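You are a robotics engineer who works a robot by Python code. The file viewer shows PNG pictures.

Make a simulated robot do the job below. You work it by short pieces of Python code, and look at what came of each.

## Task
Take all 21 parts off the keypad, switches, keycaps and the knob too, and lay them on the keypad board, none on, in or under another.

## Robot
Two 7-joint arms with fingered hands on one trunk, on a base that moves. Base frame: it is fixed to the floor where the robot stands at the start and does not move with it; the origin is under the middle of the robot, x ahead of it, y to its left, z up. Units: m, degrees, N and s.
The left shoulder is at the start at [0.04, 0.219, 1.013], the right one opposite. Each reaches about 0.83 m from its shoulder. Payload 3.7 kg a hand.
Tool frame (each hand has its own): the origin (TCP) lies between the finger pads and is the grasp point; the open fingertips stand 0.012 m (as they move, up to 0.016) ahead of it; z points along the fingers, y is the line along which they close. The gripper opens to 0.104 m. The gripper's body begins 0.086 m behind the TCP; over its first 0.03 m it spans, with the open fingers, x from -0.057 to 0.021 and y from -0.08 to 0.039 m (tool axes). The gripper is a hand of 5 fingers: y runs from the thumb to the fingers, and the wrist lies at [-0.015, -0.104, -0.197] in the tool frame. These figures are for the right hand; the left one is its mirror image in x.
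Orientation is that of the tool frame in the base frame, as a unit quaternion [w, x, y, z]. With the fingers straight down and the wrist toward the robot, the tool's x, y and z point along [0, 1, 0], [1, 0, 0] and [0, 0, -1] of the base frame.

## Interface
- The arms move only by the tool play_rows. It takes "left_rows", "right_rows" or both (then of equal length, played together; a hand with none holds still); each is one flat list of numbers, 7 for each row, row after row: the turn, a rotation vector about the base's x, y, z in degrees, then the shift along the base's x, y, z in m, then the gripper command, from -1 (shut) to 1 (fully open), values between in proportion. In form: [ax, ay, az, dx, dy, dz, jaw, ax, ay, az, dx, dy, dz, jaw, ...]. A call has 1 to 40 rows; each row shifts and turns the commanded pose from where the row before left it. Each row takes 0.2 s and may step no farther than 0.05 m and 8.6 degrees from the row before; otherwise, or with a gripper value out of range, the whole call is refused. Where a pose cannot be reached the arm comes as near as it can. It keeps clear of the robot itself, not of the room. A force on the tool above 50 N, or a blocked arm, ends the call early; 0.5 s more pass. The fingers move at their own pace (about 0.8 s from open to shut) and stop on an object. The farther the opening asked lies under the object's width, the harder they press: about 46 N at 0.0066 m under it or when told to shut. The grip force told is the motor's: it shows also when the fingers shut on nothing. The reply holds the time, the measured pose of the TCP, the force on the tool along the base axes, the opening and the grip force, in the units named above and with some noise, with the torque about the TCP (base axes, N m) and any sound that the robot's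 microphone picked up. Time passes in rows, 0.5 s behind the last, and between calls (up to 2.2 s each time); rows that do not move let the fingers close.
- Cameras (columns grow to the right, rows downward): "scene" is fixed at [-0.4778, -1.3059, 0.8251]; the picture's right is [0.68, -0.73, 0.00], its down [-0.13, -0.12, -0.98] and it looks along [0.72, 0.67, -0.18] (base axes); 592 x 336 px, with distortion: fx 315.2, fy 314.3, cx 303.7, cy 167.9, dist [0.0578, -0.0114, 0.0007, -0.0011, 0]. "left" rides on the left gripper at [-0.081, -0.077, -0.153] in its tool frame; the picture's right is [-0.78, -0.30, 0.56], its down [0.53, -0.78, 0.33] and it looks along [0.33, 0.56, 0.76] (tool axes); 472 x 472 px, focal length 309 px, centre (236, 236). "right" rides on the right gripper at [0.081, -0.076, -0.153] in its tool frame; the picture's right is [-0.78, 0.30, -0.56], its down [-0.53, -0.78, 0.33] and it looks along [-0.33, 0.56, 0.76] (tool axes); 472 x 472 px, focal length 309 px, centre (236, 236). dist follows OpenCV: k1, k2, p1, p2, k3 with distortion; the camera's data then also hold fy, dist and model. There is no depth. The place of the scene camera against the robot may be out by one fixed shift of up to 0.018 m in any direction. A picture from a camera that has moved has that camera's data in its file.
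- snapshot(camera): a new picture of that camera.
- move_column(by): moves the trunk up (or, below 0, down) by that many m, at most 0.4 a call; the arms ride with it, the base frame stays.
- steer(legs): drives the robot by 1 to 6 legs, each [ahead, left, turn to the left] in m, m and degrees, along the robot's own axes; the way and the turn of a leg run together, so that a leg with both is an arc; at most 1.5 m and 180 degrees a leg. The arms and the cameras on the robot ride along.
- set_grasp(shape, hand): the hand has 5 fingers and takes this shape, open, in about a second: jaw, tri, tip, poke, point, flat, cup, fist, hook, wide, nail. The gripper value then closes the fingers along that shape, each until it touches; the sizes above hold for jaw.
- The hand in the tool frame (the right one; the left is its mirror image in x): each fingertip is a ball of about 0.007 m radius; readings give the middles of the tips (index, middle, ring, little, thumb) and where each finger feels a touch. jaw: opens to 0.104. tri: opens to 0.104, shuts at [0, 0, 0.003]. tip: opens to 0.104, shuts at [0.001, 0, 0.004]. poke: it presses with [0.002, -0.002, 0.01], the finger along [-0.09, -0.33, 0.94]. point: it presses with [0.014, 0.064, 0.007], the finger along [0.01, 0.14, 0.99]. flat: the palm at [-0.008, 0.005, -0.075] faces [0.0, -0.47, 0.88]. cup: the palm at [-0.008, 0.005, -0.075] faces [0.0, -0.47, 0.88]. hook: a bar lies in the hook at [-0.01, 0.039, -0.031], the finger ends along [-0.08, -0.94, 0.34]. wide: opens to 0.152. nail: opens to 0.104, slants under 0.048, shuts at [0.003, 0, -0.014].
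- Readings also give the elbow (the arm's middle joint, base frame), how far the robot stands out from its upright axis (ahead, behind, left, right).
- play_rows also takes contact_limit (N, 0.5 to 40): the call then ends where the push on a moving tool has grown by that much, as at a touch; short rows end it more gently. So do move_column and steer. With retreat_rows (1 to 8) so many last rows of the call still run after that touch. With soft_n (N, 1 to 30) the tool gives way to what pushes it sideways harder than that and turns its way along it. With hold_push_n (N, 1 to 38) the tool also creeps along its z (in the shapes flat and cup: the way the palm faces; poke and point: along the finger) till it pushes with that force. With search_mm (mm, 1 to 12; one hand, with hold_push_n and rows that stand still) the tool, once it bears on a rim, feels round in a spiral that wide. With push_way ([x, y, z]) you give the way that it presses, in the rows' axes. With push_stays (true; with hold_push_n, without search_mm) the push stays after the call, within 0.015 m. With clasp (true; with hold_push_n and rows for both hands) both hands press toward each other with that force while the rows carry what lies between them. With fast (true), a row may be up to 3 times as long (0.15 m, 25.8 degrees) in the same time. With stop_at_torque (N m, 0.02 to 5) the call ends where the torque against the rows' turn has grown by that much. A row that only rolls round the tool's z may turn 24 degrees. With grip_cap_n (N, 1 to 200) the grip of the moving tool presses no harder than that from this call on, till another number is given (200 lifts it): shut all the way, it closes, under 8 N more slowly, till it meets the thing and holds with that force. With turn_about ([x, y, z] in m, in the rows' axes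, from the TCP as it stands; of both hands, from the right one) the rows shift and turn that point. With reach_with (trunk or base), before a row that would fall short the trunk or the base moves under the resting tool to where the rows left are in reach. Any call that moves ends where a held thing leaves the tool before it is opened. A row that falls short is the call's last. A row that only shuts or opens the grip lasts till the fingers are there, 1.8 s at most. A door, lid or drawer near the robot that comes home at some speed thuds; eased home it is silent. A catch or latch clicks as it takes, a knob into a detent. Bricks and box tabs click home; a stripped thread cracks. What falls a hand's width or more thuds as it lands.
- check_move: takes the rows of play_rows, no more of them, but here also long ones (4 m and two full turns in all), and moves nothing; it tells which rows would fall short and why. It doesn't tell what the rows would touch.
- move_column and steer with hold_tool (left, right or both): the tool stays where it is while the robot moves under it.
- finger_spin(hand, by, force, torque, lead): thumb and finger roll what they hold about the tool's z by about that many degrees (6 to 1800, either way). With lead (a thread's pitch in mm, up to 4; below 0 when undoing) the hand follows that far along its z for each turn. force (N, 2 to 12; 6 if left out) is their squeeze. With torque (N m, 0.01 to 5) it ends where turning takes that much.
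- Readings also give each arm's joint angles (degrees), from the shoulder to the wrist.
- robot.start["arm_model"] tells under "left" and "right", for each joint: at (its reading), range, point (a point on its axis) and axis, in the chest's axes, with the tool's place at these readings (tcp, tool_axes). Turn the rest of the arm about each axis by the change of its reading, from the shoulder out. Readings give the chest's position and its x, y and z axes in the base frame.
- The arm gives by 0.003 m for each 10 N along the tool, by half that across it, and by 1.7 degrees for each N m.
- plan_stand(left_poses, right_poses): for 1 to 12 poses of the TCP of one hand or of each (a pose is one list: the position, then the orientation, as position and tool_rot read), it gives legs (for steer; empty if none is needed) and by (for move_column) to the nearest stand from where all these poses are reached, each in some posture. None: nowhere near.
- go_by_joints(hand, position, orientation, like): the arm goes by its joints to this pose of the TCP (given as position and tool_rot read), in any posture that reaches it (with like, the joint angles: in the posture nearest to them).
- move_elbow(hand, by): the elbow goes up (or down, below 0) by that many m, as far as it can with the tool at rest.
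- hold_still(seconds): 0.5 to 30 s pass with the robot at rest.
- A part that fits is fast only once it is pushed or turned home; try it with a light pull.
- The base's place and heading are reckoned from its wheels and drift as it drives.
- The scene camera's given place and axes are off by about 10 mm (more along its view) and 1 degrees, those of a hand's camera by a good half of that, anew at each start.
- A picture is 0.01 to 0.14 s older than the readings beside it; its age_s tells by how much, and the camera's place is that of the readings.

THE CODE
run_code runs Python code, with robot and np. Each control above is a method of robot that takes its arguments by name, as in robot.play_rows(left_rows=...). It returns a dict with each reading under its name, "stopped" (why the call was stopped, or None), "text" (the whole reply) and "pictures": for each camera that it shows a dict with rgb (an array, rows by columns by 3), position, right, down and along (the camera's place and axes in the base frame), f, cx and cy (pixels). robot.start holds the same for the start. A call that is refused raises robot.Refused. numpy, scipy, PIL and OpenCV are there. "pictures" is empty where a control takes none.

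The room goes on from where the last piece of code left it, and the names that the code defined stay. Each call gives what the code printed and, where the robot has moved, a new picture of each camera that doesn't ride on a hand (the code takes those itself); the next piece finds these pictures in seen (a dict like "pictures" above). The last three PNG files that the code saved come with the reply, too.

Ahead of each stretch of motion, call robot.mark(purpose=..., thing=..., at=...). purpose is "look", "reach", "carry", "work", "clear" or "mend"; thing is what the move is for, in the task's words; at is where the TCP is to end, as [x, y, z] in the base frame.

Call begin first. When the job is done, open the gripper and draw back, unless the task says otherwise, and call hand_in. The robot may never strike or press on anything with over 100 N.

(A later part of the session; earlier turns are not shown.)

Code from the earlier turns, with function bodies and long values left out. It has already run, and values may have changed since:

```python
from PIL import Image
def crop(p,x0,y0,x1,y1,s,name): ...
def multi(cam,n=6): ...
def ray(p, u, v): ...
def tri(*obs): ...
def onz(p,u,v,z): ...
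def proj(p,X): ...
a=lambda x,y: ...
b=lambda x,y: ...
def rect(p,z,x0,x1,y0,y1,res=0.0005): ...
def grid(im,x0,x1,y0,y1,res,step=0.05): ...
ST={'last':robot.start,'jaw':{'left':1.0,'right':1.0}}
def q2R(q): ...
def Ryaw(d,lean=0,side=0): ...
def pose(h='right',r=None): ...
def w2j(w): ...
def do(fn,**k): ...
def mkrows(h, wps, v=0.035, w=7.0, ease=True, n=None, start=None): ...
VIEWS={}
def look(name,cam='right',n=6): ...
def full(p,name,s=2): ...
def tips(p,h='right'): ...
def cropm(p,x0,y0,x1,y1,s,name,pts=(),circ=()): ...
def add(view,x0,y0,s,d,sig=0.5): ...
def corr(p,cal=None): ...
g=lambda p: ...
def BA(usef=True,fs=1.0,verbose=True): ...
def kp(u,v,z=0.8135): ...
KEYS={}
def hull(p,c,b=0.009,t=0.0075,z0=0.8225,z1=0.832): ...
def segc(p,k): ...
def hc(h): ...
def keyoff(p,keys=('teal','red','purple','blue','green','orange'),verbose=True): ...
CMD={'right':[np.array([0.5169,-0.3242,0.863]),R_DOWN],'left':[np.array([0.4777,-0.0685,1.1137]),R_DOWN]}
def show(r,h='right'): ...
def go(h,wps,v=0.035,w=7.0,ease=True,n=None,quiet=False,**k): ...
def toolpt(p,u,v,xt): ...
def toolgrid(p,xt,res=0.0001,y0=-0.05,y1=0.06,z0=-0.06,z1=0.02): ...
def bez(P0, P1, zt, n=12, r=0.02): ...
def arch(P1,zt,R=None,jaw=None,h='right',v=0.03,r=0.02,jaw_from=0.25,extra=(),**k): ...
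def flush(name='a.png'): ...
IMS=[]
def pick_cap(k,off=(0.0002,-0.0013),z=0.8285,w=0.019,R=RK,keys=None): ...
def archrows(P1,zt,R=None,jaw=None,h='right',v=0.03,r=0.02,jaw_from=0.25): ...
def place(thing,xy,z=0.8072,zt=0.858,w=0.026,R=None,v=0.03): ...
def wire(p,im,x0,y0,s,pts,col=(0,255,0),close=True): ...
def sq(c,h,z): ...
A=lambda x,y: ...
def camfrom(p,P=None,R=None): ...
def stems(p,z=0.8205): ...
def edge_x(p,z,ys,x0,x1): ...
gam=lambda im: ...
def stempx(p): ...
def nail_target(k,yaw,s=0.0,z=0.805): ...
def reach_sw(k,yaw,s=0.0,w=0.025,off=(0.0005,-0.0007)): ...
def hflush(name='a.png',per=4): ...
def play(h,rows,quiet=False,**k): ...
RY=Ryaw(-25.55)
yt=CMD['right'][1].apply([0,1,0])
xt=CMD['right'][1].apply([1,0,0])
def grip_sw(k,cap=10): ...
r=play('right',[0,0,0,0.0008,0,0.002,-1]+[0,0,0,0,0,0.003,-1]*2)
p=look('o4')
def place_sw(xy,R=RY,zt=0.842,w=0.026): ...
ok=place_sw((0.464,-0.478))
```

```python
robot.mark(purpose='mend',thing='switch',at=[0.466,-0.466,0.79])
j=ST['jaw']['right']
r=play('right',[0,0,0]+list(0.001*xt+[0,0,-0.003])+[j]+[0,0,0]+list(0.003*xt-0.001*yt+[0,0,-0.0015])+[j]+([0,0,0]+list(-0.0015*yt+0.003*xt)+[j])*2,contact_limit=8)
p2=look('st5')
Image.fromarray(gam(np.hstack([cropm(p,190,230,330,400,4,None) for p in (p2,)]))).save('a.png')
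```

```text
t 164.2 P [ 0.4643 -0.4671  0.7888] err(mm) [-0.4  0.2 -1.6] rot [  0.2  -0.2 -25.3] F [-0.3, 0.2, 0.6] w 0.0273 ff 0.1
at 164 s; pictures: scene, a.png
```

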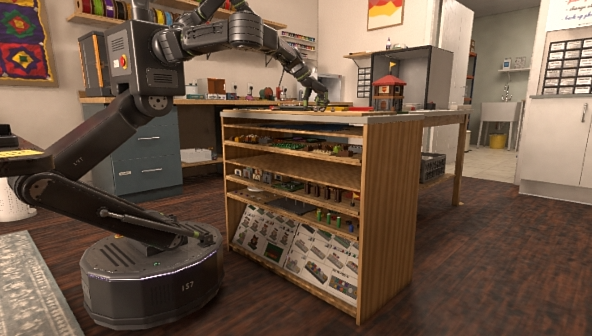

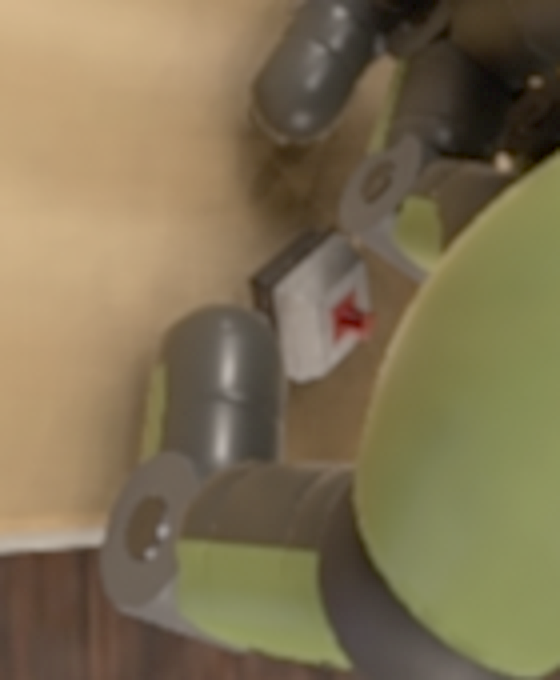

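```python
def reach_sw(k,yaw,s=0.0,w=0.025,off=(0.0018,-0.0016),z=0.8065):
    T,R=nail_target(k,yaw,s);T=T+np.r_[off,0]
    robot.mark(purpose='reach',thing='switch',at=[float(T[0]),float(T[1]),z])
    r=play('right',archrows(np.r_[T[:2],0.815],0.84,R=R,v=0.035,jaw=w2j(w) if abs(w2j(w)-ST['jaw']['right'])>0.05 else None))
    if r['stopped']: return r
    p2=look(k+'_swa',n=2);q=camfrom(p2,*CMD['right'])
    st=stems(q,0.8195);print({n:np.round((v[0]-kp(*KEYS[n])[:2])*1000,1).tolist() for n,v in st.items()})
    r=go('right',[(np.r_[T[:2],z],None,None)],v=0.003,ease=False,contact_limit=2.5)
    IMS.append(gam(cropm(look(k+'_swb',n=2),190,210,330,380,2.5,None)))
    return r
JS=w2j(0.008)
def close_sw(k,cap=8):
    r=play('right',[0,0,0,0,0,0,JS]*2,grip_cap_n=cap)
    ft=np.array(r['right_fingertips']);print('tips',ft[0],ft[4])
    IMS.append(gam(cropm(look(k+'_swc',n=2),190,210,330,380,2.5,None)))
    t=r.get('right_touch')
    return bool(t and t[0] is not None and t[4] is not None and not r['stopped'])
def pull_sw(k):
    P=CMD['right'][0];j=ST['jaw']['right']
    robot.mark(purpose='work',thing='switch',at=[float(P[0]),float(P[1]),0.826])
    r=play('right',[0,0,0,0,0,0.002,j]*2+[0,0,0,0,0,0.004,j]+[0,0,0,0,0,0.006,j]*2)
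    ft=np.array(r['right_fingertips']);print('tips',ft[0],ft[4])
    IMS.append(gam(cropm(look(k+'_swd',n=2),190,210,330,380,2.5,None)))
    t=r.get('right_touch')
    return bool(t and t[0] is not None and t[4] is not None and not r['stopped'])
r=reach_sw('white',0,0.0,w=0.026)
ok=pose()[0][2]<0.809 and close_sw('white')
print(ok);hflush()
```

```text
t 166.7 P [ 0.5349 -0.2739  0.8138] err(mm) [-0.7  1.  -1.2] rot [ 0.2  0.4 -0.3] F [-0.2, -0.5, -0.2] w 0.0272 ff 0.1
{'teal': [0.8, -1.7], 'red': [0.8, -2.2], 'white': [0.8, -2.9], 'yellow': [0.2, -1.5], 'blue': [0.1, -1.9]}
t 167.7 P [ 0.5358 -0.2741  0.8057] err(mm) [ 0.2  0.8 -0.8] rot [ 0.2  0.4 -0.3] F [-0.2, -0.2, -0.1] w 0.0272 ff 0.0
t 169.6 P [ 0.5345 -0.2739  0.8082] err(mm) [-1.1  1.   1.7] rot [ 0.2  0.2 -0.3] F [0.7, -1.1, 1.9] w 0.0087 ff 6.5 | right_mean force: [0.2, -0.1, 0.48] | right_touch: [[0.0032, 0.0059, -0.0062], None, None, None, [-0.0014, -0.008, -0.0082]]
tips [ 0.003   0.0105 -0.0128] [ 0.0035 -0.0133 -0.0152]
True
at 170 s; pictures: scene, a.png
```

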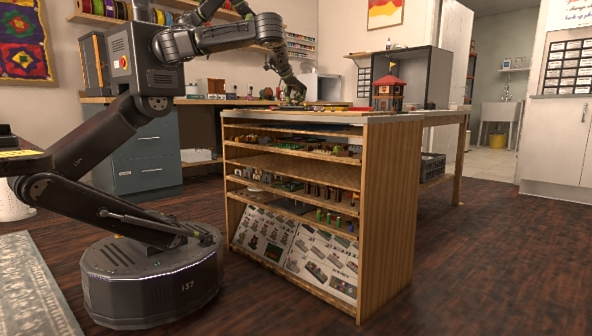

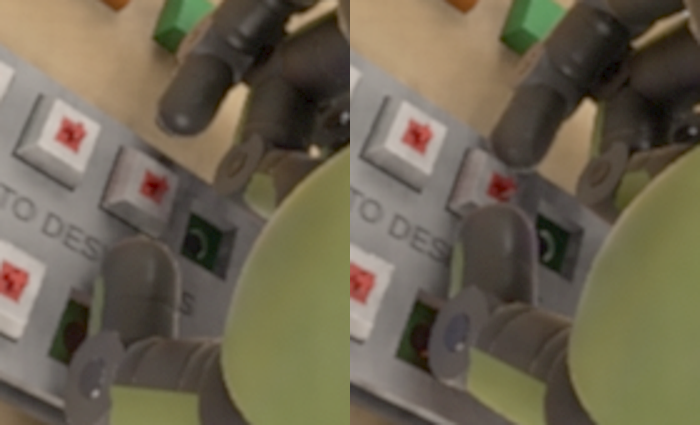

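```python
ok=pull_sw('white');print(ok);hflush()
```

```text
t 171.1 P [ 0.5333 -0.2732  0.8167] err(mm) [-2.3  1.7  0. ] rot [ 0.3  0.3 -0.3] F [-0.3, -0.5, 0.7] w 0.008 ff 0.1 STOP: stopped in row 5 (right hand): the held thing left the tool; the commanded pose is now the measured one
tips [ 0.004   0.01   -0.0137] [ 0.003  -0.0118 -0.0146]
False
at 171 s; pictures: scene, a.png
```

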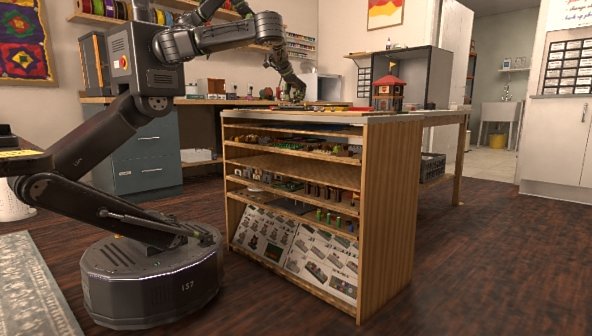

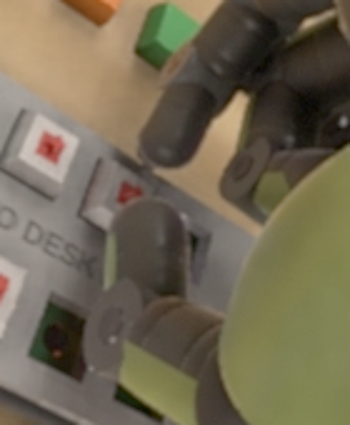

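```python
def close_sw(k,cap=14):
    r=play('right',[0,0,0,0,0,0,-1],grip_cap_n=cap)
    if r['stopped'] or not r.get('right_touch'): r=play('right',[0,0,0,0,0,0,-1],grip_cap_n=cap)
    ft=np.array(r['right_fingertips']);print('tips',ft[0],ft[4])
    IMS.append(gam(cropm(look(k+'_swc',n=2),190,210,330,380,2.5,None)))
    return r['right_finger_force']>3
def pull_sw(k):
    P=CMD['right'][0];j=-1
    robot.mark(purpose='work',thing='switch',at=[float(P[0]),float(P[1]),0.826])
    r=play('right',[0,0,0,0,0,0.003,j]*3)
    if r['stopped']: return False
    ft=np.array(r['right_fingertips']);print('tips',ft[0],ft[4])
    IMS.append(gam(cropm(look(k+'_swd',n=2),190,210,330,380,2.5,None)))
    t=r.get('right_touch')
    return bool(t and t[0] is not None and t[4] is not None and not r['stopped'])
T,R=nail_target('white',0);T=T+[0.001,-0.0016,0]
robot.mark(purpose='mend',thing='switch',at=[float(T[0]),float(T[1]),0.8055])
r=go('right',[(np.r_[T[:2],0.816],None,w2j(0.023))],n=1,ease=False)
r=go('right',[(np.r_[T[:2],0.8055],None,None)],v=0.004,ease=False,contact_limit=2.5)
ok=close_sw('white')
if ok: ok=pull_sw('white')
print(ok);hflush()
```

```text
t 171.8 P [ 0.5343 -0.2747  0.8173] err(mm) [-0.5  0.2  1.3] rot [ 0.3  0.3 -0.3] F [-0.5, 0.1, 0.4] w 0.0223 ff 0.0
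t 172.9 P [ 0.5359 -0.2748  0.8072] err(mm) [1.1 0.1 1.7] rot [ 0.3  0.3 -0.3] F [0.7, 0.3, 0.2] w 0.0224 ff 0.0
t 174.4 P [ 0.5362 -0.2743  0.8075] err(mm) [1.4 0.6 2. ] rot [ 0.3  0.3 -0.3] F [0.3, 0.0, 1.6] w 0.0084 ff 9.5 | right_mean force: [0.56, -0.07, 0.56] | right_touch: [[0.0012, 0.0048, -0.007], None, None, None, [-0.0006, -0.0089, -0.0074]]
tips [ 0.0022  0.0101 -0.0129] [ 0.0023 -0.0148 -0.0152]
t 175.5 P [ 0.5356 -0.2752  0.8158] err(mm) [ 0.8 -0.3  1.3] rot [ 0.3  0.2 -0.3] F [0.4, -0.9, -0.9] w 0.0053 ff 13.5 | right_touch: [[0.0005, 0.0048, -0.0063], None, None, None, [-0.0012, -0.0095, -0.007]] | heard: pop
tips [ 0.004   0.0083 -0.0136] [ 0.0027 -0.0139 -0.0136]
True
at 175 s; pictures: scene, a.png
```

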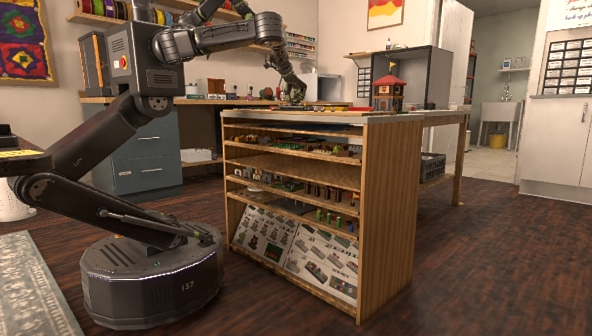

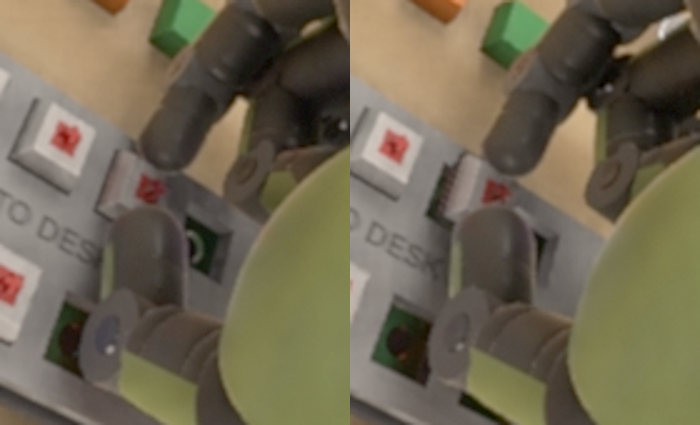

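```python
def wipe():
    xt=CMD['right'][1].apply([1,0,0]);yt=CMD['right'][1].apply([0,1,0]);j=ST['jaw']['right'];P=CMD['right'][0]
    t=ST['last'].get('right_touch');sg=-1 if t[4] is not None else 1
    dz=0.7903-P[2]
    robot.mark(purpose='mend',thing='switch',at=[float(P[0]),float(P[1])+0.01,0.79])
    r=play('right',[0,0,0]+list(0.001*xt+[0,0,dz*0.65])+[j]+[0,0,0]+list(0.003*xt+sg*0.001*yt+[0,0,dz*0.35])+[j]+([0,0,0]+list(sg*0.0015*yt+0.003*xt)+[j])*2,contact_limit=8)
    IMS.append(gam(cropm(look('swd',n=2),190,210,330,380,2.5,None)))
    return not r.get('right_touch')
def place_sw(xy,R=RY,zt=0.842,w=0.026):
    robot.mark(purpose='carry',thing='switch',at=[xy[0],xy[1],0.796])
    r=play('right',archrows([xy[0],xy[1],0.803],zt,R=R,v=0.03),grip_cap_n=7)
    if r['stopped'] or not r.get('right_touch'): return False
    r=go('right',[([xy[0],xy[1],0.791],None,None)],v=0.002,ease=False,contact_limit=2.2)
    IMS.append(gam(cropm(look('swd',n=2),190,210,330,380,2.5,None)))
    robot.mark(purpose='clear',thing='switch',at=[xy[0],xy[1],0.83])
    r=play('right',[0,0,0,0,0,0,w2j(w)])
    IMS.append(gam(cropm(look('swd',n=2),190,210,330,380,2.5,None)))
    return not r.get('right_touch')
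ok=place_sw((0.526,-0.474));print(ok);hflush()
```

```text
t 178.4 P [ 0.5272 -0.4736  0.8049] err(mm) [1.2 0.4 1.9] rot [  0.3   0.  -25.2] F [0.0, 0.7, -0.1] w 0.0052 ff 6.8 | right_touch: [[-0.0012, 0.0049, -0.0076], None, None, None, [-0.0007, -0.0089, -0.0067]]
t 180.2 P [ 0.5274 -0.4736  0.795 ] err(mm) [1.4 0.4 0. ] rot [  0.3   0.  -25.2] F [-0.5, 0.5, 0.1] w 0.0053 ff 7.2 STOP: stopped in row 6 (right hand): the force on the tool changed by as much as was asked; the commanded pose now l | right_touch: [[-0.0014, 0.0048, -0.0067], None, None, None, [-0.001, -0.0092, -0.0067]]
t 181.7 P [ 0.5274 -0.4738  0.7951] err(mm) [1.4 0.2 0.1] rot [  0.3   0.  -25.2] F [-1.0, 0.4, -0.2] w 0.0268 ff 0.0 | right_mean force: [0.19, -0.13, 0.1]
True
at 182 s; pictures: scene, a.png
```

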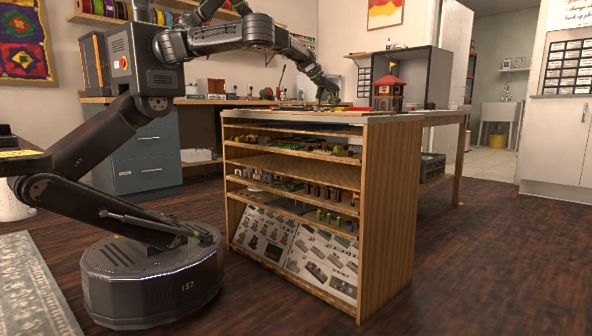

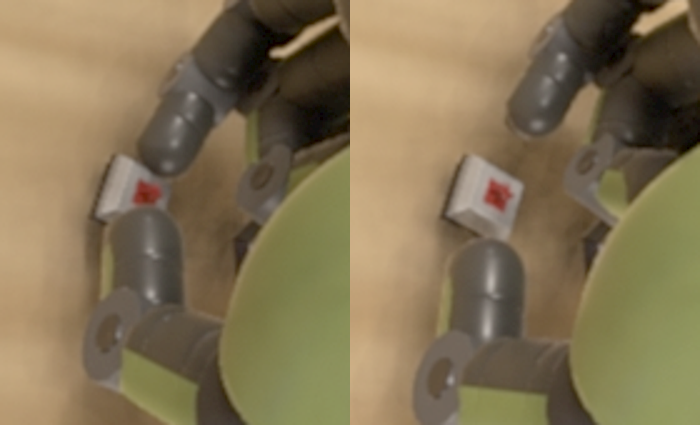

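```python
def reach_sw(k,yaw,s=0.0,w=0.026,off=(0.0005,-0.001),z=0.8058):
    T0,R=nail_target(k,yaw,s);T=T0+np.r_[off,0]
    robot.mark(purpose='reach',thing='switch',at=[float(T[0]),float(T[1]),z])
    r=play('right',archrows(np.r_[T[:2],0.816],0.84,R=R,v=0.035,jaw=w2j(w) if abs(w2j(w)-ST['jaw']['right'])>0.07 else None))
    if r['stopped']: return False
    p2=look(k+'_swa',n=2);q=camfrom(p2,*CMD['right'])
    st=stems(q,0.8205);print({n:np.round((v[0]-kp(*KEYS[n])[:2])*1000,1).tolist() for n,v in st.items()})
    if k in st:
        d=st[k][0]-kp(*KEYS[k])[:2]+[0.0003,0.0007]
        if np.abs(d).max()<0.004: T=T0+np.r_[0.7*d+0.3*np.array(off),0]
    r=go('right',[(np.r_[T[:2],0.812],None,None),(np.r_[T[:2],z],None,None)],v=0.0035,ease=False,contact_limit=2.5)
    IMS.append(gam(cropm(look(k+'_swb',n=2),190,210,330,380,2.5,None)))
    return pose()[0][2]<0.809
ok=reach_sw('blue',-25,0.0008) and close_sw('blue') and pull_sw('blue')
print(ok);hflush()
```

```text
t 184.3 P [ 0.5002 -0.2521  0.8153] err(mm) [-0.9  0.6 -0.7] rot [  0.3   0.  -25.2] F [-0.4, 0.0, 0.2] w 0.0268 ff 0.1
{'teal': [-1.4, 0.5], 'red': [-1.5, -0.0], 'yellow': [-1.6, 0.6], 'blue': [-1.7, 0.4]}
t 185.5 P [ 0.5014 -0.2508  0.8064] err(mm) [1.6 0.4 0.6] rot [  0.3   0.  -25.2] F [0.3, 0.6, -0.7] w 0.0268 ff 0.1
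t 187.2 P [ 0.5    -0.2516  0.8069] err(mm) [ 0.2 -0.4  1.1] rot [  0.3   0.  -25. ] F [3.7, 0.3, 1.3] w 0.0116 ff 14.1 | right_mean force: [0.99, -0.45, 1.03] | right_touch: [[0.0007, 0.0088, -0.0076], None, None, None, [0.0069, -0.0095, -0.0083]] | heard: pop
tips [ 0.0045  0.0121 -0.0142] [ 0.0024 -0.0146 -0.0153]
t 188.4 P [ 0.4998 -0.2516  0.8158] err(mm) [ 0.  -0.4  1. ] rot [  0.3   0.2 -25.2] F [0.9, 0.0, -0.4] w 0.0075 ff 14.2 | right_touch: [[-0.0006, 0.006, -0.0068], None, None, None, [-0.0001, -0.0079, -0.0065]]
tips [ 0.0031  0.0109 -0.0119] [ 0.0027 -0.0129 -0.0143]
True
at 188 s; pictures: scene, a.png
```

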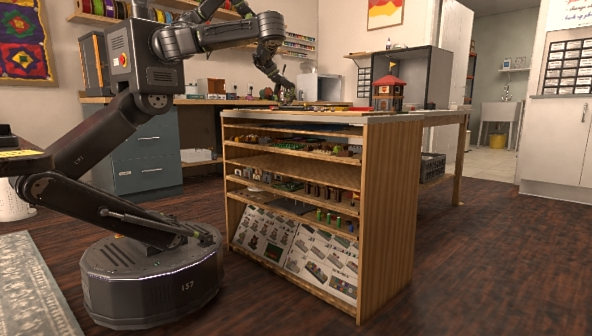

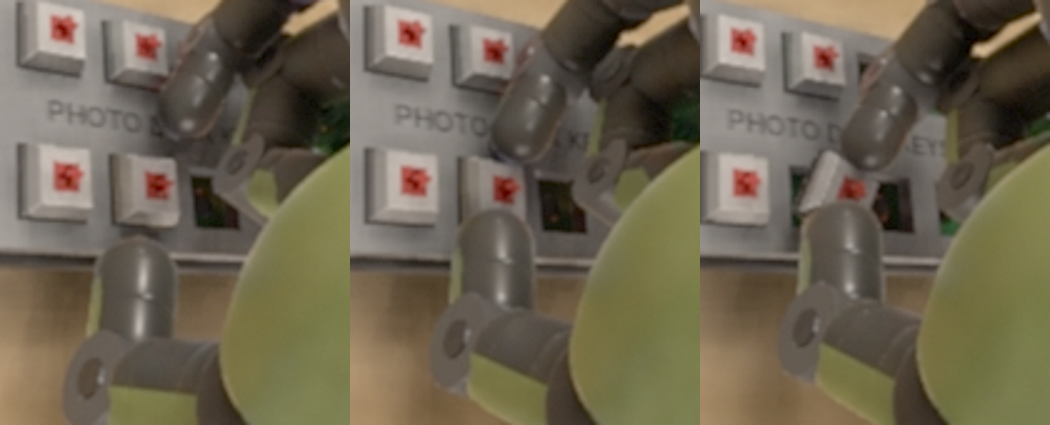

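```python
ok=place_sw((0.467,-0.442));print(ok)
if ok:
    ok=reach_sw('red',0) and close_sw('red') and pull_sw('red');print(ok)
hflush(per=5)
```

```text
t 191.2 P [ 0.4691 -0.4426  0.8051] err(mm) [ 2.1 -0.6  2.1] rot [  0.3   0.  -25.2] F [0.4, 0.1, -0.3] w 0.0077 ff 6.9 | right_touch: [[-0.0017, 0.0059, -0.0077], None, None, None, [0.0, -0.0082, -0.0077]]
t 193.0 P [ 0.4684 -0.4427  0.7944] err(mm) [ 1.4 -0.7  0. ] rot [  0.2   0.1 -25.2] F [1.0, 0.9, 0.9] w 0.0082 ff 7.5 STOP: stopped in row 6 (right hand): the force on the tool changed by as much as was asked; the commanded pose now l | right_touch: [[0.0, 0.0055, -0.0079], None, None, None, [-0.0002, -0.0069, -0.0081]]
t 194.3 P [ 0.4682 -0.4429  0.794 ] err(mm) [ 1.2 -0.9 -0.4] rot [  0.2   0.1 -25.2] F [0.4, 0.6, 0.3] w 0.0262 ff 0.0 | right_mean force: [0.05, 0.17, 0.32]
True
t 196.7 P [ 0.5362 -0.2517  0.8187] err(mm) [1.7 0.6 2.7] rot [ 0.   0.3 -0.2] F [-1.0, 0.5, -0.1] w 0.0262 ff 0.1
{'teal': [-3.0, -1.1], 'red': [-2.9, -1.3], 'yellow': [-3.1, -0.8]}
t 197.9 P [ 0.5319 -0.2518  0.806 ] err(mm) [-0.4  0.2  0.2] rot [ 0.   0.3 -0.2] F [0.3, -0.3, 1.0] w 0.0262 ff 0.0
t 200.6 P [ 0.5313 -0.2509  0.8063] err(mm) [-1.   1.1  0.5] rot [ 0.2  0.2 -0.3] F [1.1, -0.5, 1.3] w 0.0119 ff 13.8 | right_mean force: [0.12, -0.25, 0.52] | right_touch: [[-0.0008, 0.0074, -0.0085], None, None, None, [-0.001, -0.0057, -0.0079]]
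tips [ 0.0041  0.0128 -0.014 ] [ 0.0033 -0.0119 -0.0154]
t 201.7 P [ 0.5329 -0.2516  0.8152] err(mm) [0.6 0.4 0.4] rot [ 0.6  0.2 -0.3] F [0.5, -1.1, -0.3] w 0.0105 ff 13.8 | right_touch: [[-0.0009, 0.0082, -0.0085], None, None, None, [-0.0006, -0.0052, -0.008]] | heard: pop
tips [ 0.0022  0.0128 -0.0138] [ 0.0037 -0.0122 -0.0148]
True
at 202 s; pictures: scene, a.png
```

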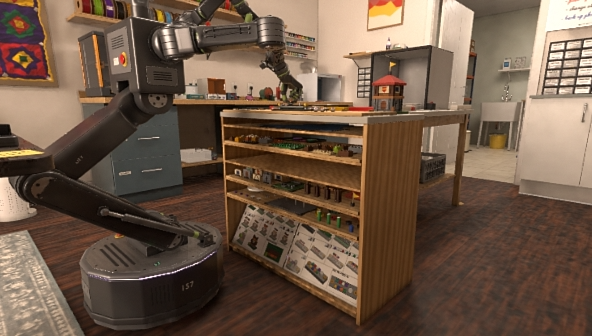

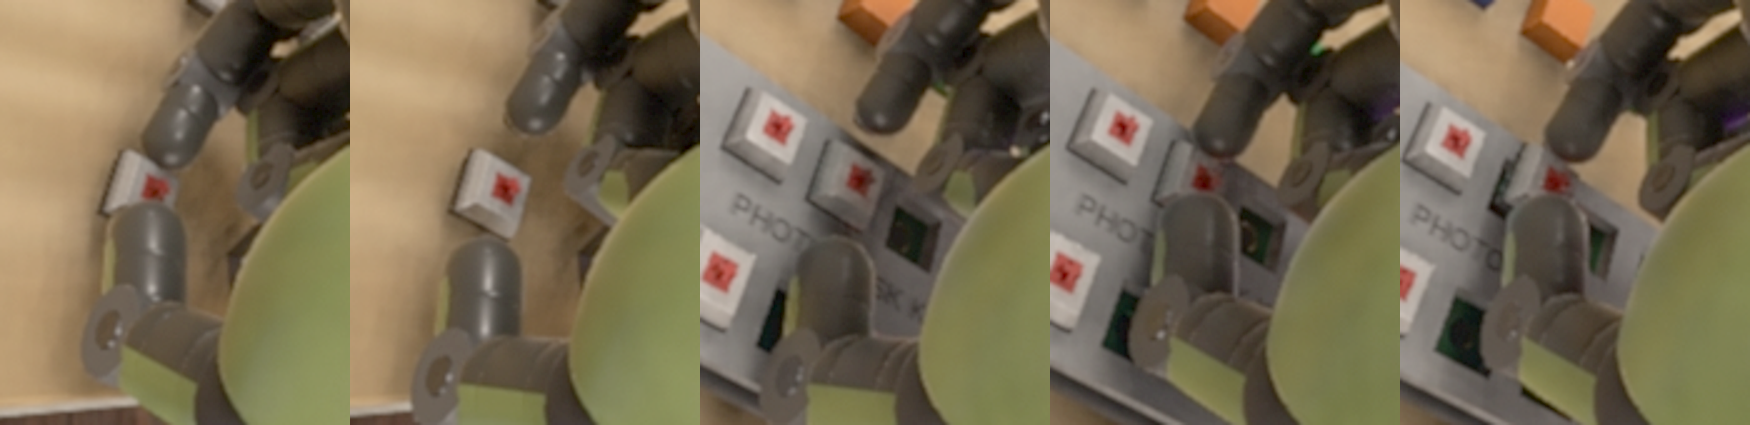

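```python
ok=place_sw((0.526,-0.44));print(ok)
if ok:
    ok=reach_sw('yellow',-25,0.0008,off=(-0.0005,-0.0003)) and close_sw('yellow') and pull_sw('yellow');print(ok)
hflush(per=5)
for xy in ((0.467,-0.55),(0.526,-0.55)):
    c=robot.check_move(right_rows=archrows([xy[0],xy[1],0.793],0.842,R=RY,v=0.03));print(xy,c['text'][:200])
print(ST['last']['right_joint angles'])
```

```text
t 204.3 P [ 0.5261 -0.4399  0.8033] err(mm) [0.1 0.1 0.3] rot [  0.2   0.1 -25.2] F [-0.8, 1.0, 0.0] w 0.0114 ff 6.8 | right_touch: [[-0.0007, 0.008, -0.0082], None, None, None, [-0.0006, -0.0058, -0.0082]]
t 206.1 P [ 0.5283 -0.4401  0.7936] err(mm) [ 2.3 -0.1  0. ] rot [  0.1   0.1 -25.2] F [-0.6, 0.7, 0.4] w 0.0113 ff 7.5 STOP: stopped in row 6 (right hand): the force on the tool changed by as much as was asked; the commanded pose now l | right_touch: [[-0.0019, 0.008, -0.0079], None, None, None, [-0.0006, -0.006, -0.0075]]
t 207.4 P [ 0.5263 -0.4384  0.7941] err(mm) [0.3 1.6 0.5] rot [  0.2   0.1 -25.2] F [-0.6, -1.2, -0.1] w 0.0261 ff 0.0 | right_mean force: [0.1, 0.05, -0.02]
True
t 210.1 P [ 0.5033 -0.2301  0.8175] err(mm) [ 3.  -0.1  1.5] rot [  0.2   0.  -25.3] F [-0.2, 0.2, -0.5] w 0.0261 ff 0.2
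{'teal': [-3.7, -0.7], 'yellow': [-3.9, -0.3]}
t 211.2 P [ 0.5006 -0.2285  0.8069] err(mm) [2.5 1.  1.1] rot [  0.1   0.1 -25.2] F [1.2, -0.4, -1.1] w 0.0261 ff 0.1
t 212.9 P [ 0.5003 -0.2286  0.8079] err(mm) [2.2 0.9 2.1] rot [  0.2   0.  -24.9] F [4.2, 0.7, 2.1] w 0.0117 ff 14.2 | right_mean force: [1.77, -0.91, 0.58] | right_touch: [[-0.0011, 0.0085, -0.0072], None, None, None, [0.0063, -0.0098, -0.0089]] | heard: pop
tips [ 0.0028  0.0133 -0.0129] [ 0.0012 -0.0139 -0.015 ]
t 214.5 P [ 0.4975 -0.229   0.818 ] err(mm) [-0.6  0.5  0. ] rot [  0.2   0.1 -25.4] F [1.7, 0.1, 4.2] w 0.0001 ff 8.4 STOP: stopped in row 3 (right hand): the held thing left the tool; the commanded pose is now the measured one | right_touch: [[0.0037, 0.0005, -0.0098], None, None, None, None]
False
(0.467, -0.55) every row is in reach
right fingertips at the last pose, as now bent (base frame): [[0.472, -0.549, 0.805], [0.46, -0.558, 0.838], [0.45, -0.571, 0.846], [0.445, -0.581, 0.852], [0.462, -0.546, 0.806]
(0.526, -0.55) every row is in reach
right fingertips at the last pose, as now bent (base frame): [[0.532, -0.549, 0.805], [0.519, -0.558, 0.838], [0.509, -0.571, 0.846], [0.504, -0.58, 0.852], [0.521, -0.545, 0.806
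[99.7, 50.8, -101.7, 116.3, -123.6, 84.7, -85.9]
at 215 s; pictures: scene, a.png
```

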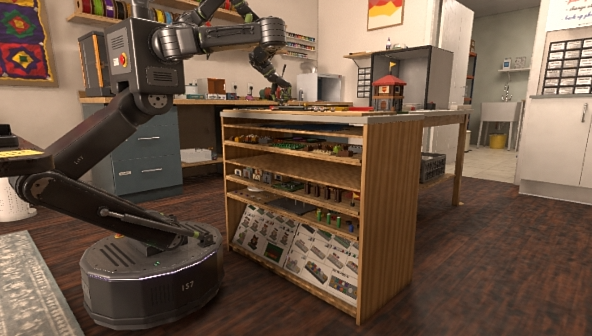

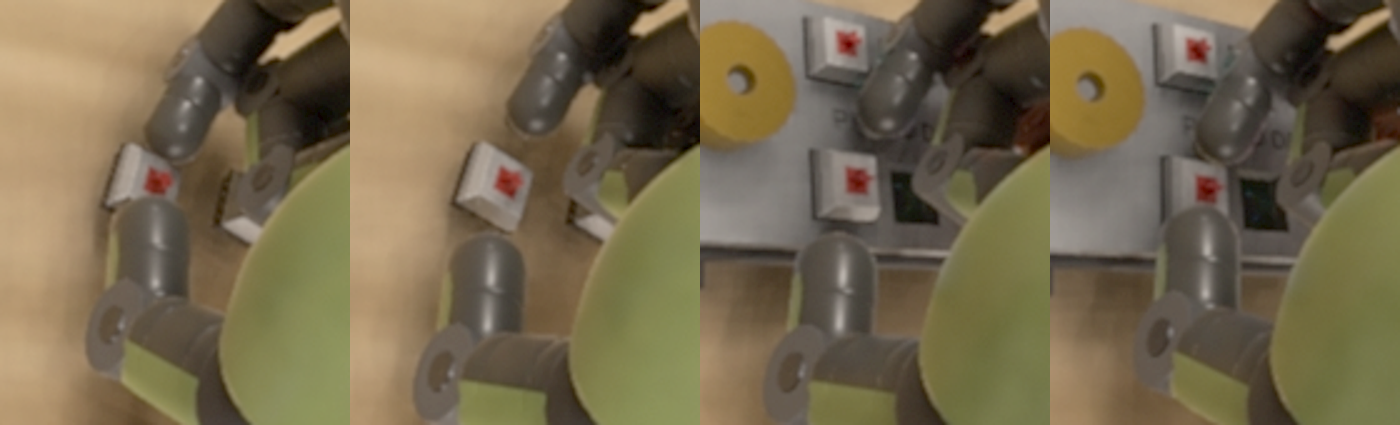

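```python
p=look('y1');Image.fromarray(gam(cropm(camfrom(p),170,200,320,380,6,None))).save('a.png');print(ST['last']['right_fingertips'])
```

```text
[[0.0044, 0.0056, -0.0145], [-0.009, -0.0046, -0.0483], [-0.025, -0.0066, -0.0549], [-0.0362, -0.0076, -0.0617], [0.0028, -0.0073, -0.0144]]
at 215 s; pictures: a.png
```

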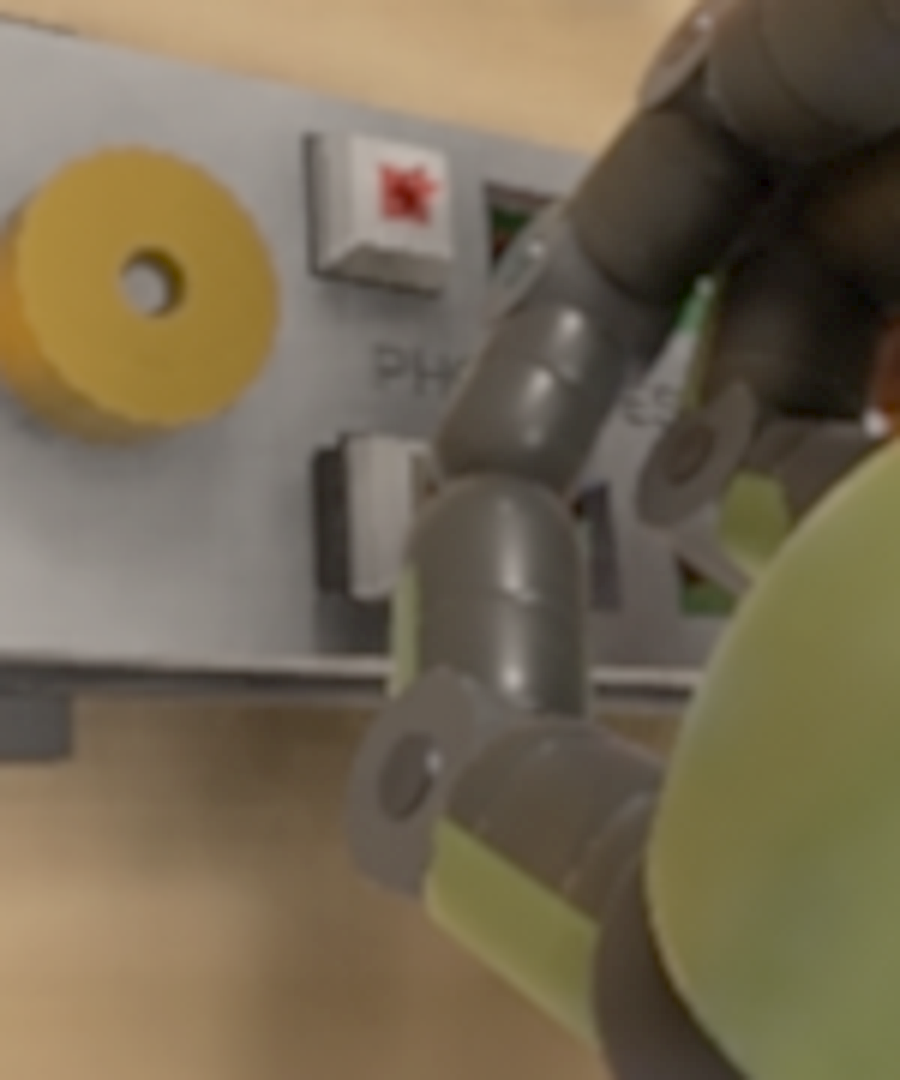

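```python
robot.mark(purpose='mend',thing='switch',at=[0.5,-0.229,0.81])
r=play('right',[0,0,0,0.001,0,0.002,w2j(0.026)]*1+[0,0,0,0,0,0,w2j(0.026)])
p=look('y2');Image.fromarray(gam(cropm(camfrom(p),170,200,320,380,6,None,pts=[kp(*KEYS[k],0.8185) for k in KEYS]))).save('a.png');print(ST['last']['right_fingertips'])
```

```text
t 215.6 P [ 0.4991 -0.23    0.8183] err(mm) [ 0.6 -1.  -1.7] rot [  0.2   0.2 -25.4] F [0.2, -0.5, 0.0] w 0.0254 ff 0.0
[[0.0032, 0.0205, -0.0136], [-0.0089, -0.0044, -0.0467], [-0.0246, -0.0069, -0.0564], [-0.0362, -0.0076, -0.0617], [0.0028, -0.0206, -0.015]]
at 216 s; pictures: scene, a.png
```

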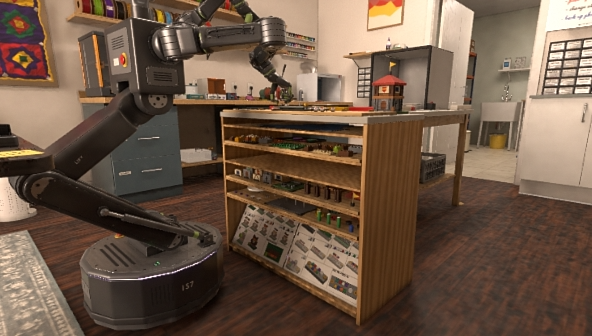

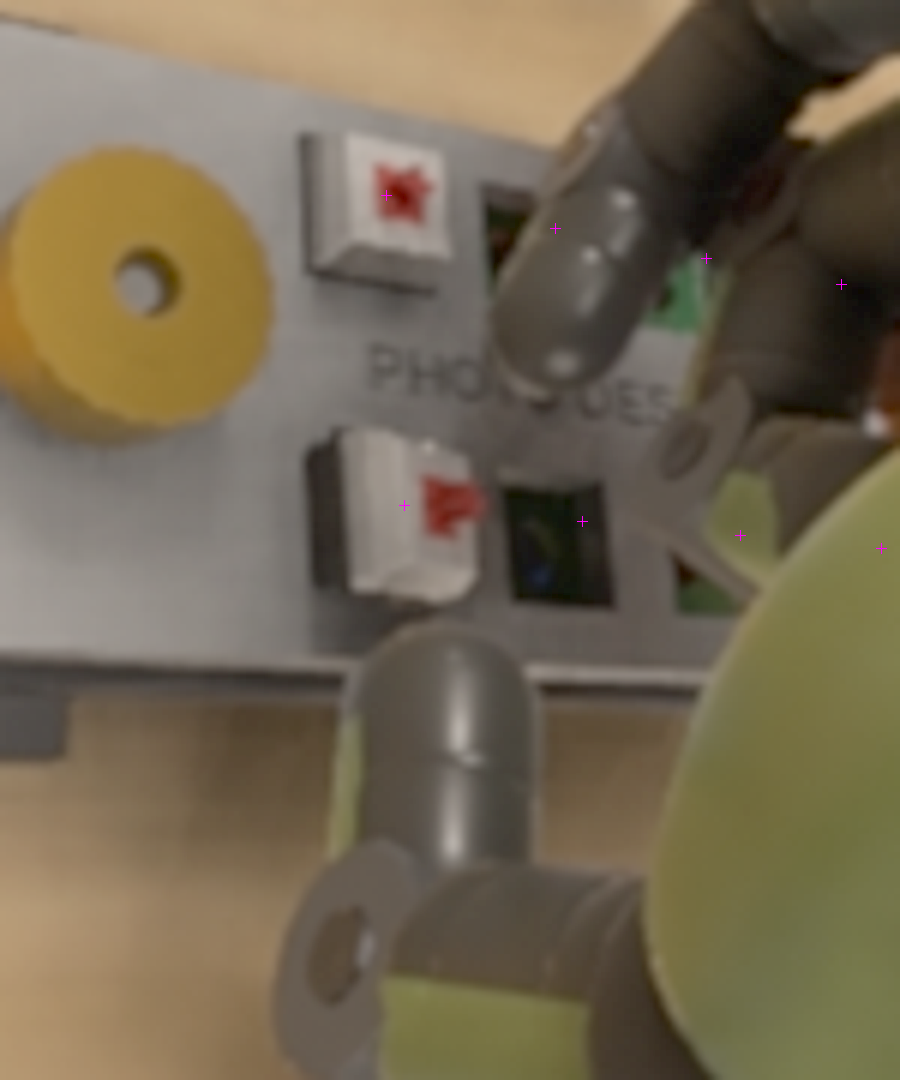

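```python
q=camfrom(p,*CMD['right']);S=onz(q,170+449/6,200+508/6,0.823);print(S,kp(*KEYS['yellow']))
T=S-CMD['right'][1].apply([0.002,-0.0005,0]);T[2]=0.807
r=go('right',[(np.r_[T[:2],0.816],None,None),(T,None,None)],v=0.0035,ease=False,contact_limit=2.5)
IMS.append(gam(cropm(look('y3',n=2),190,210,330,380,2.5,None)))
ok=pose()[0][2]<0.81 and close_sw('yellow',cap=6) and pull_sw('yellow');print(ok);hflush()
```

```text
[ 0.5004 -0.2289  0.823 ] [ 0.5017 -0.2266  0.8135]
t 216.9 P [ 0.4998 -0.2319  0.8054] err(mm) [-0.2 -1.  -1.6] rot [  0.1  -0.1 -25.4] F [-1.4, -1.4, 3.9] w 0.0269 ff 0.1
t 218.2 P [ 0.4993 -0.2296  0.8042] err(mm) [-0.7  1.3 -2.8] rot [  0.1   0.1 -25.4] F [0.6, -0.8, 4.0] w 0.0126 ff 5.9 | right_mean force: [-0.18, -2.2, 4.1]
t 219.3 P [ 0.5014 -0.2308  0.8046] err(mm) [ 1.4  0.1 -2.4] rot [  0.2   0.2 -25.4] F [2.5, 0.5, 2.8] w 0.0002 ff 5.9 STOP: stopped in row 1 (right hand): the held thing left the tool; the commanded pose is now the measured one | right_mean force: [0.12, -0.83, 1.85]
tips [ 0.0052  0.0022 -0.0155] [ 0.0023 -0.0084 -0.016 ]
t 220.4 P [ 0.5011 -0.2307  0.8129] err(mm) [-0.3  0.1 -0.7] rot [  0.1   0.1 -25.3] F [-0.2, -0.2, -0.5] w 0.0002 ff 5.5
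tips [ 0.0049  0.0024 -0.0156] [ 0.0023 -0.0084 -0.016 ]
False
at 220 s; pictures: scene, a.png
```

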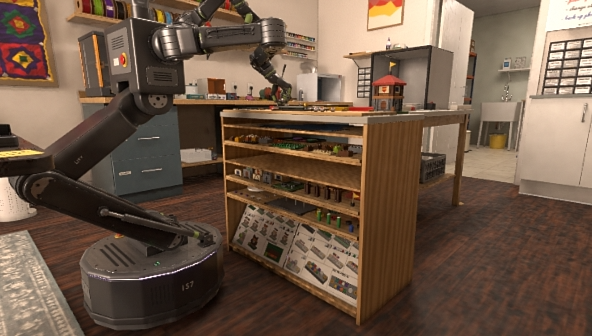

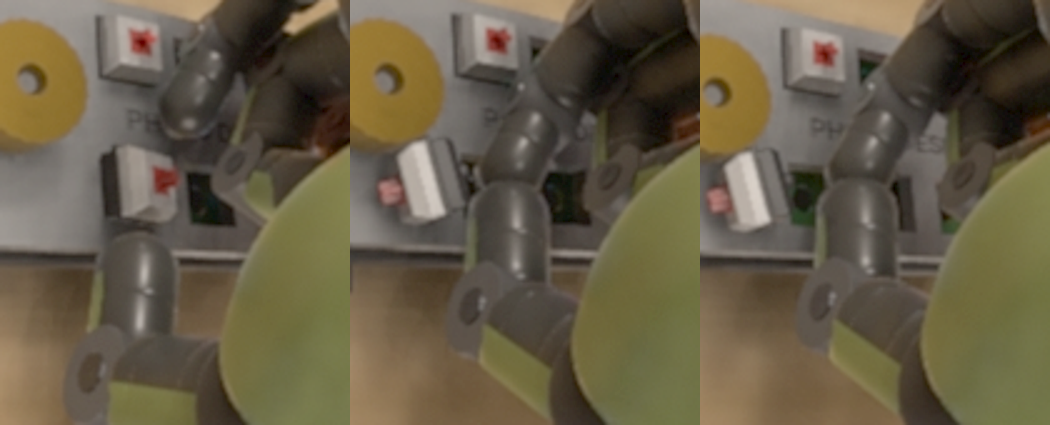

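```python
p=look('y4');q=camfrom(p)
Image.fromarray(gam(cropm(q,150,220,270,330,9,None))).save('a.png')
Image.fromarray(gam(cropm(VIEWS['yellow_swc'],150,220,270,330,9,None))).save('b.png')
ext=(0.475,0.555,-0.26,-0.17);res=0.0001
Image.fromarray(gam(grid(rect(q,0.819,*ext,res),*ext,res,0.01))).save('c.png')
print(q['position'],pose()[0])
```

```text
[ 0.4658 -0.1271  0.9573] [ 0.5011 -0.2307  0.8129]
at 220 s; pictures: a.png, b.png, c.png
```

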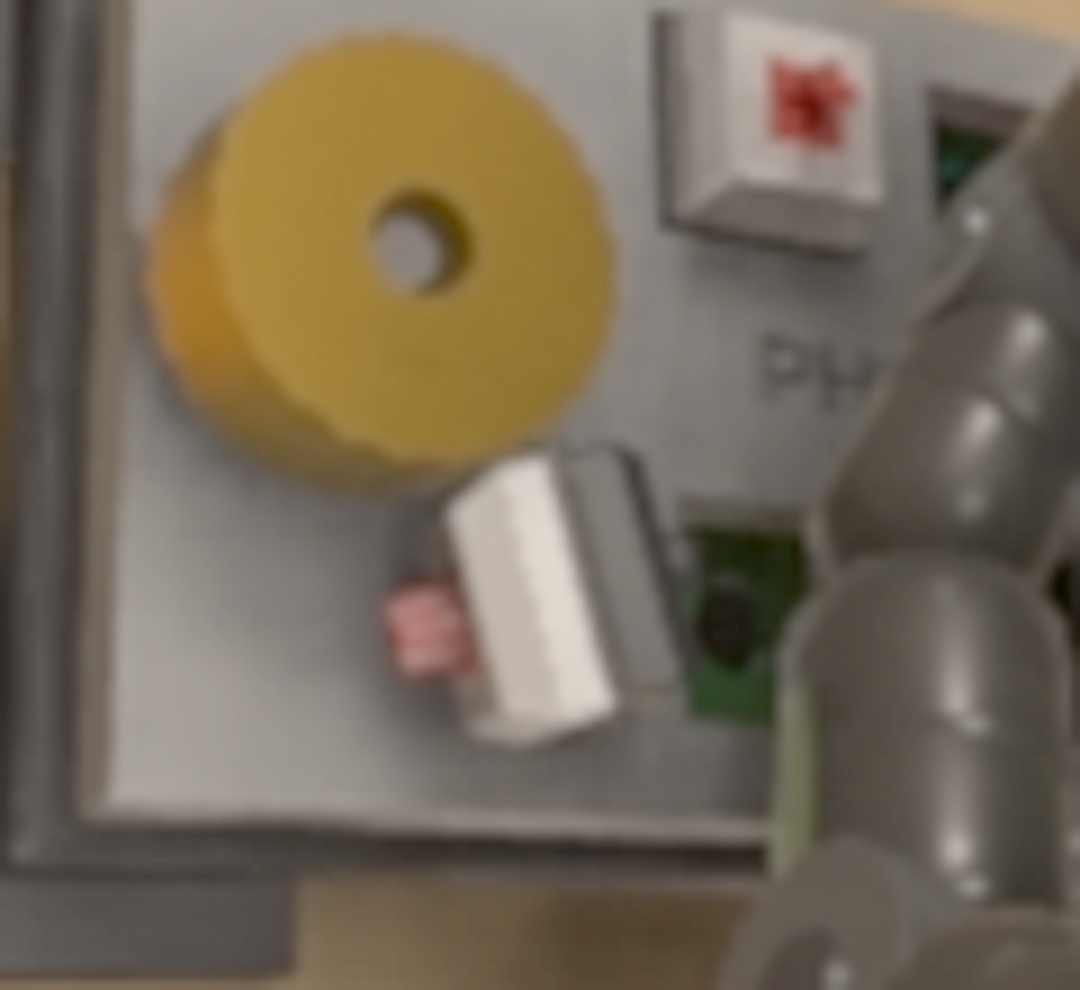

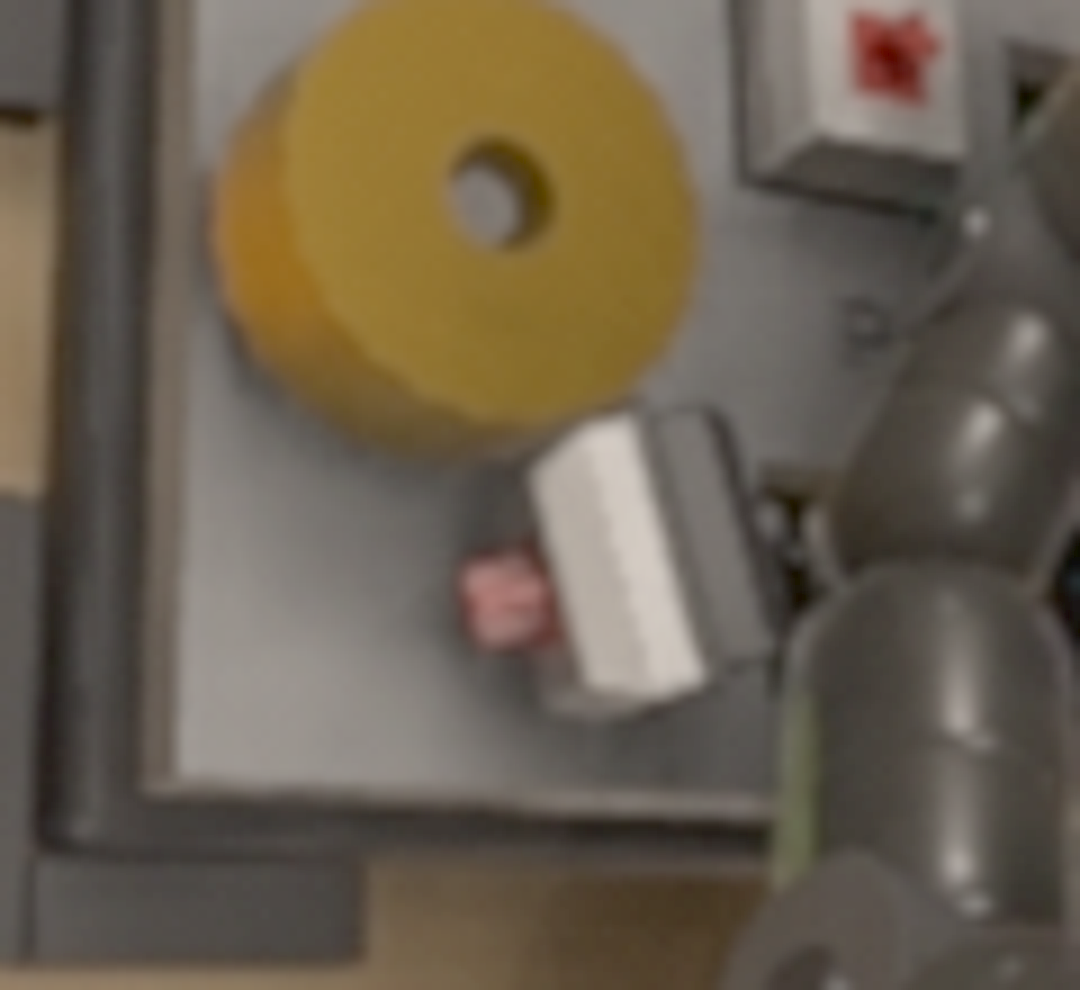

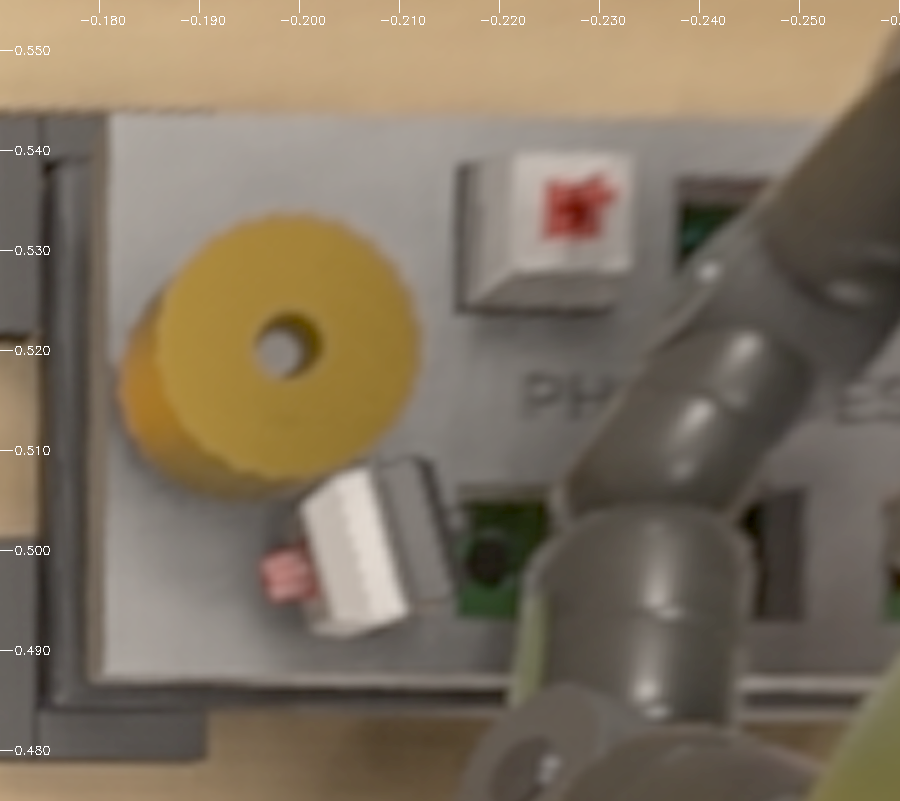

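```python
for nm,pp,pts in (('y4',VIEWS['y4'],[(510,490),(575,725),(420,625),(620,445),(680,682),(420,242)]),('swc',VIEWS['yellow_swc'],[(592,445),(655,690),(497,597),(712,408),(772,650),(500,195)])):
    q=camfrom(pp);W=[onz(q,150+x/9,220+y/9,z) for (x,y),z in zip(pts,(0.826,0.826,0.816,0.8275,0.8275,0.8253))]
    d=W[0]-W[1];print(nm,'ridge mid',(W[0]+W[1])/2,'len',np.linalg.norm(d),'yaw',np.degrees(np.arctan2(d[1],d[0])),'stem',W[2],'bottom edge mid',(W[3]+W[4])/2,'nut',W[5])
```

```text
y4 ridge mid [ 0.4976 -0.2021  0.826 ] len 0.01320673178049911 yaw 15.705225861492979 stem [ 0.4985 -0.1998  0.816 ] bottom edge mid [ 0.5002 -0.2082  0.8275] nut [ 0.518  -0.1954  0.8253]
swc ridge mid [ 0.4984 -0.2024  0.826 ] len 0.013187697923650207 yaw 13.950169028068583 stem [ 0.4987 -0.2004  0.816 ] bottom edge mid [ 0.5006 -0.209   0.8275] nut [ 0.5185 -0.1962  0.8253]
at 220 s; pictures: none, as the robot has not moved
```

```python
RZ=Ryaw(-75);S=np.array([0.4992,-0.2058,0.8065]);T=S-RZ.apply([0.0023,-0.0005,0])
P0=CMD['right'][0]
wps=[(P0+[0,0,0.012],None,w2j(0.028)),(np.r_[(P0[:2]+T[:2])/2,0.83],Ryaw(-50),None),(np.r_[T[:2],0.828],RZ,None),(np.r_[T[:2],0.824],RZ,None)]
rows=mkrows('right',wps,0.02,7.0,start=tuple(CMD['right']))
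c=robot.check_move(right_rows=rows+[0,0,0,0,0,-0.02,rows[-1]]);print(c['text'])
if 'every row' in c['text']:
    robot.mark(purpose='mend',thing='switch',at=[float(t) for t in T])
    r=play('right',rows,grip_cap_n=6);print(r['right_joint angles'],r['right_fingertips'])
    p=look('y5');q=camfrom(p,*CMD['right'])
    Image.fromarray(gam(cropm(q,150,210,320,380,6,None,pts=[np.r_[S[:2],0.819],[0.498,-0.2022,0.826],[0.5183,-0.1958,0.8253]]))).save('a.png')
```

```text
every row is in reach
right fingertips at the last pose, as now bent (base frame): [[0.5, -0.208, 0.818], [0.487, -0.207, 0.862], [0.47, -0.21, 0.868], [0.458, -0.211, 0.873], [0.496, -0.199, 0.819]]
t 222.9 P [ 0.4949 -0.2072  0.823 ] err(mm) [-2.2 -0.3 -1. ] rot [  0.5   0.2 -74.8] F [-0.9, -0.2, -0.2] w 0.0272 ff 0.0
[109.3, 29.0, -114.4, 99.4, -98.8, 101.6, -39.3] [[0.0023, 0.0216, -0.0133], [-0.0094, -0.0034, -0.0464], [-0.0248, -0.0075, -0.0554], [-0.0369, -0.0078, -0.062], [0.0016, -0.0227, -0.0154]]
at 223 s; pictures: scene, a.png
```

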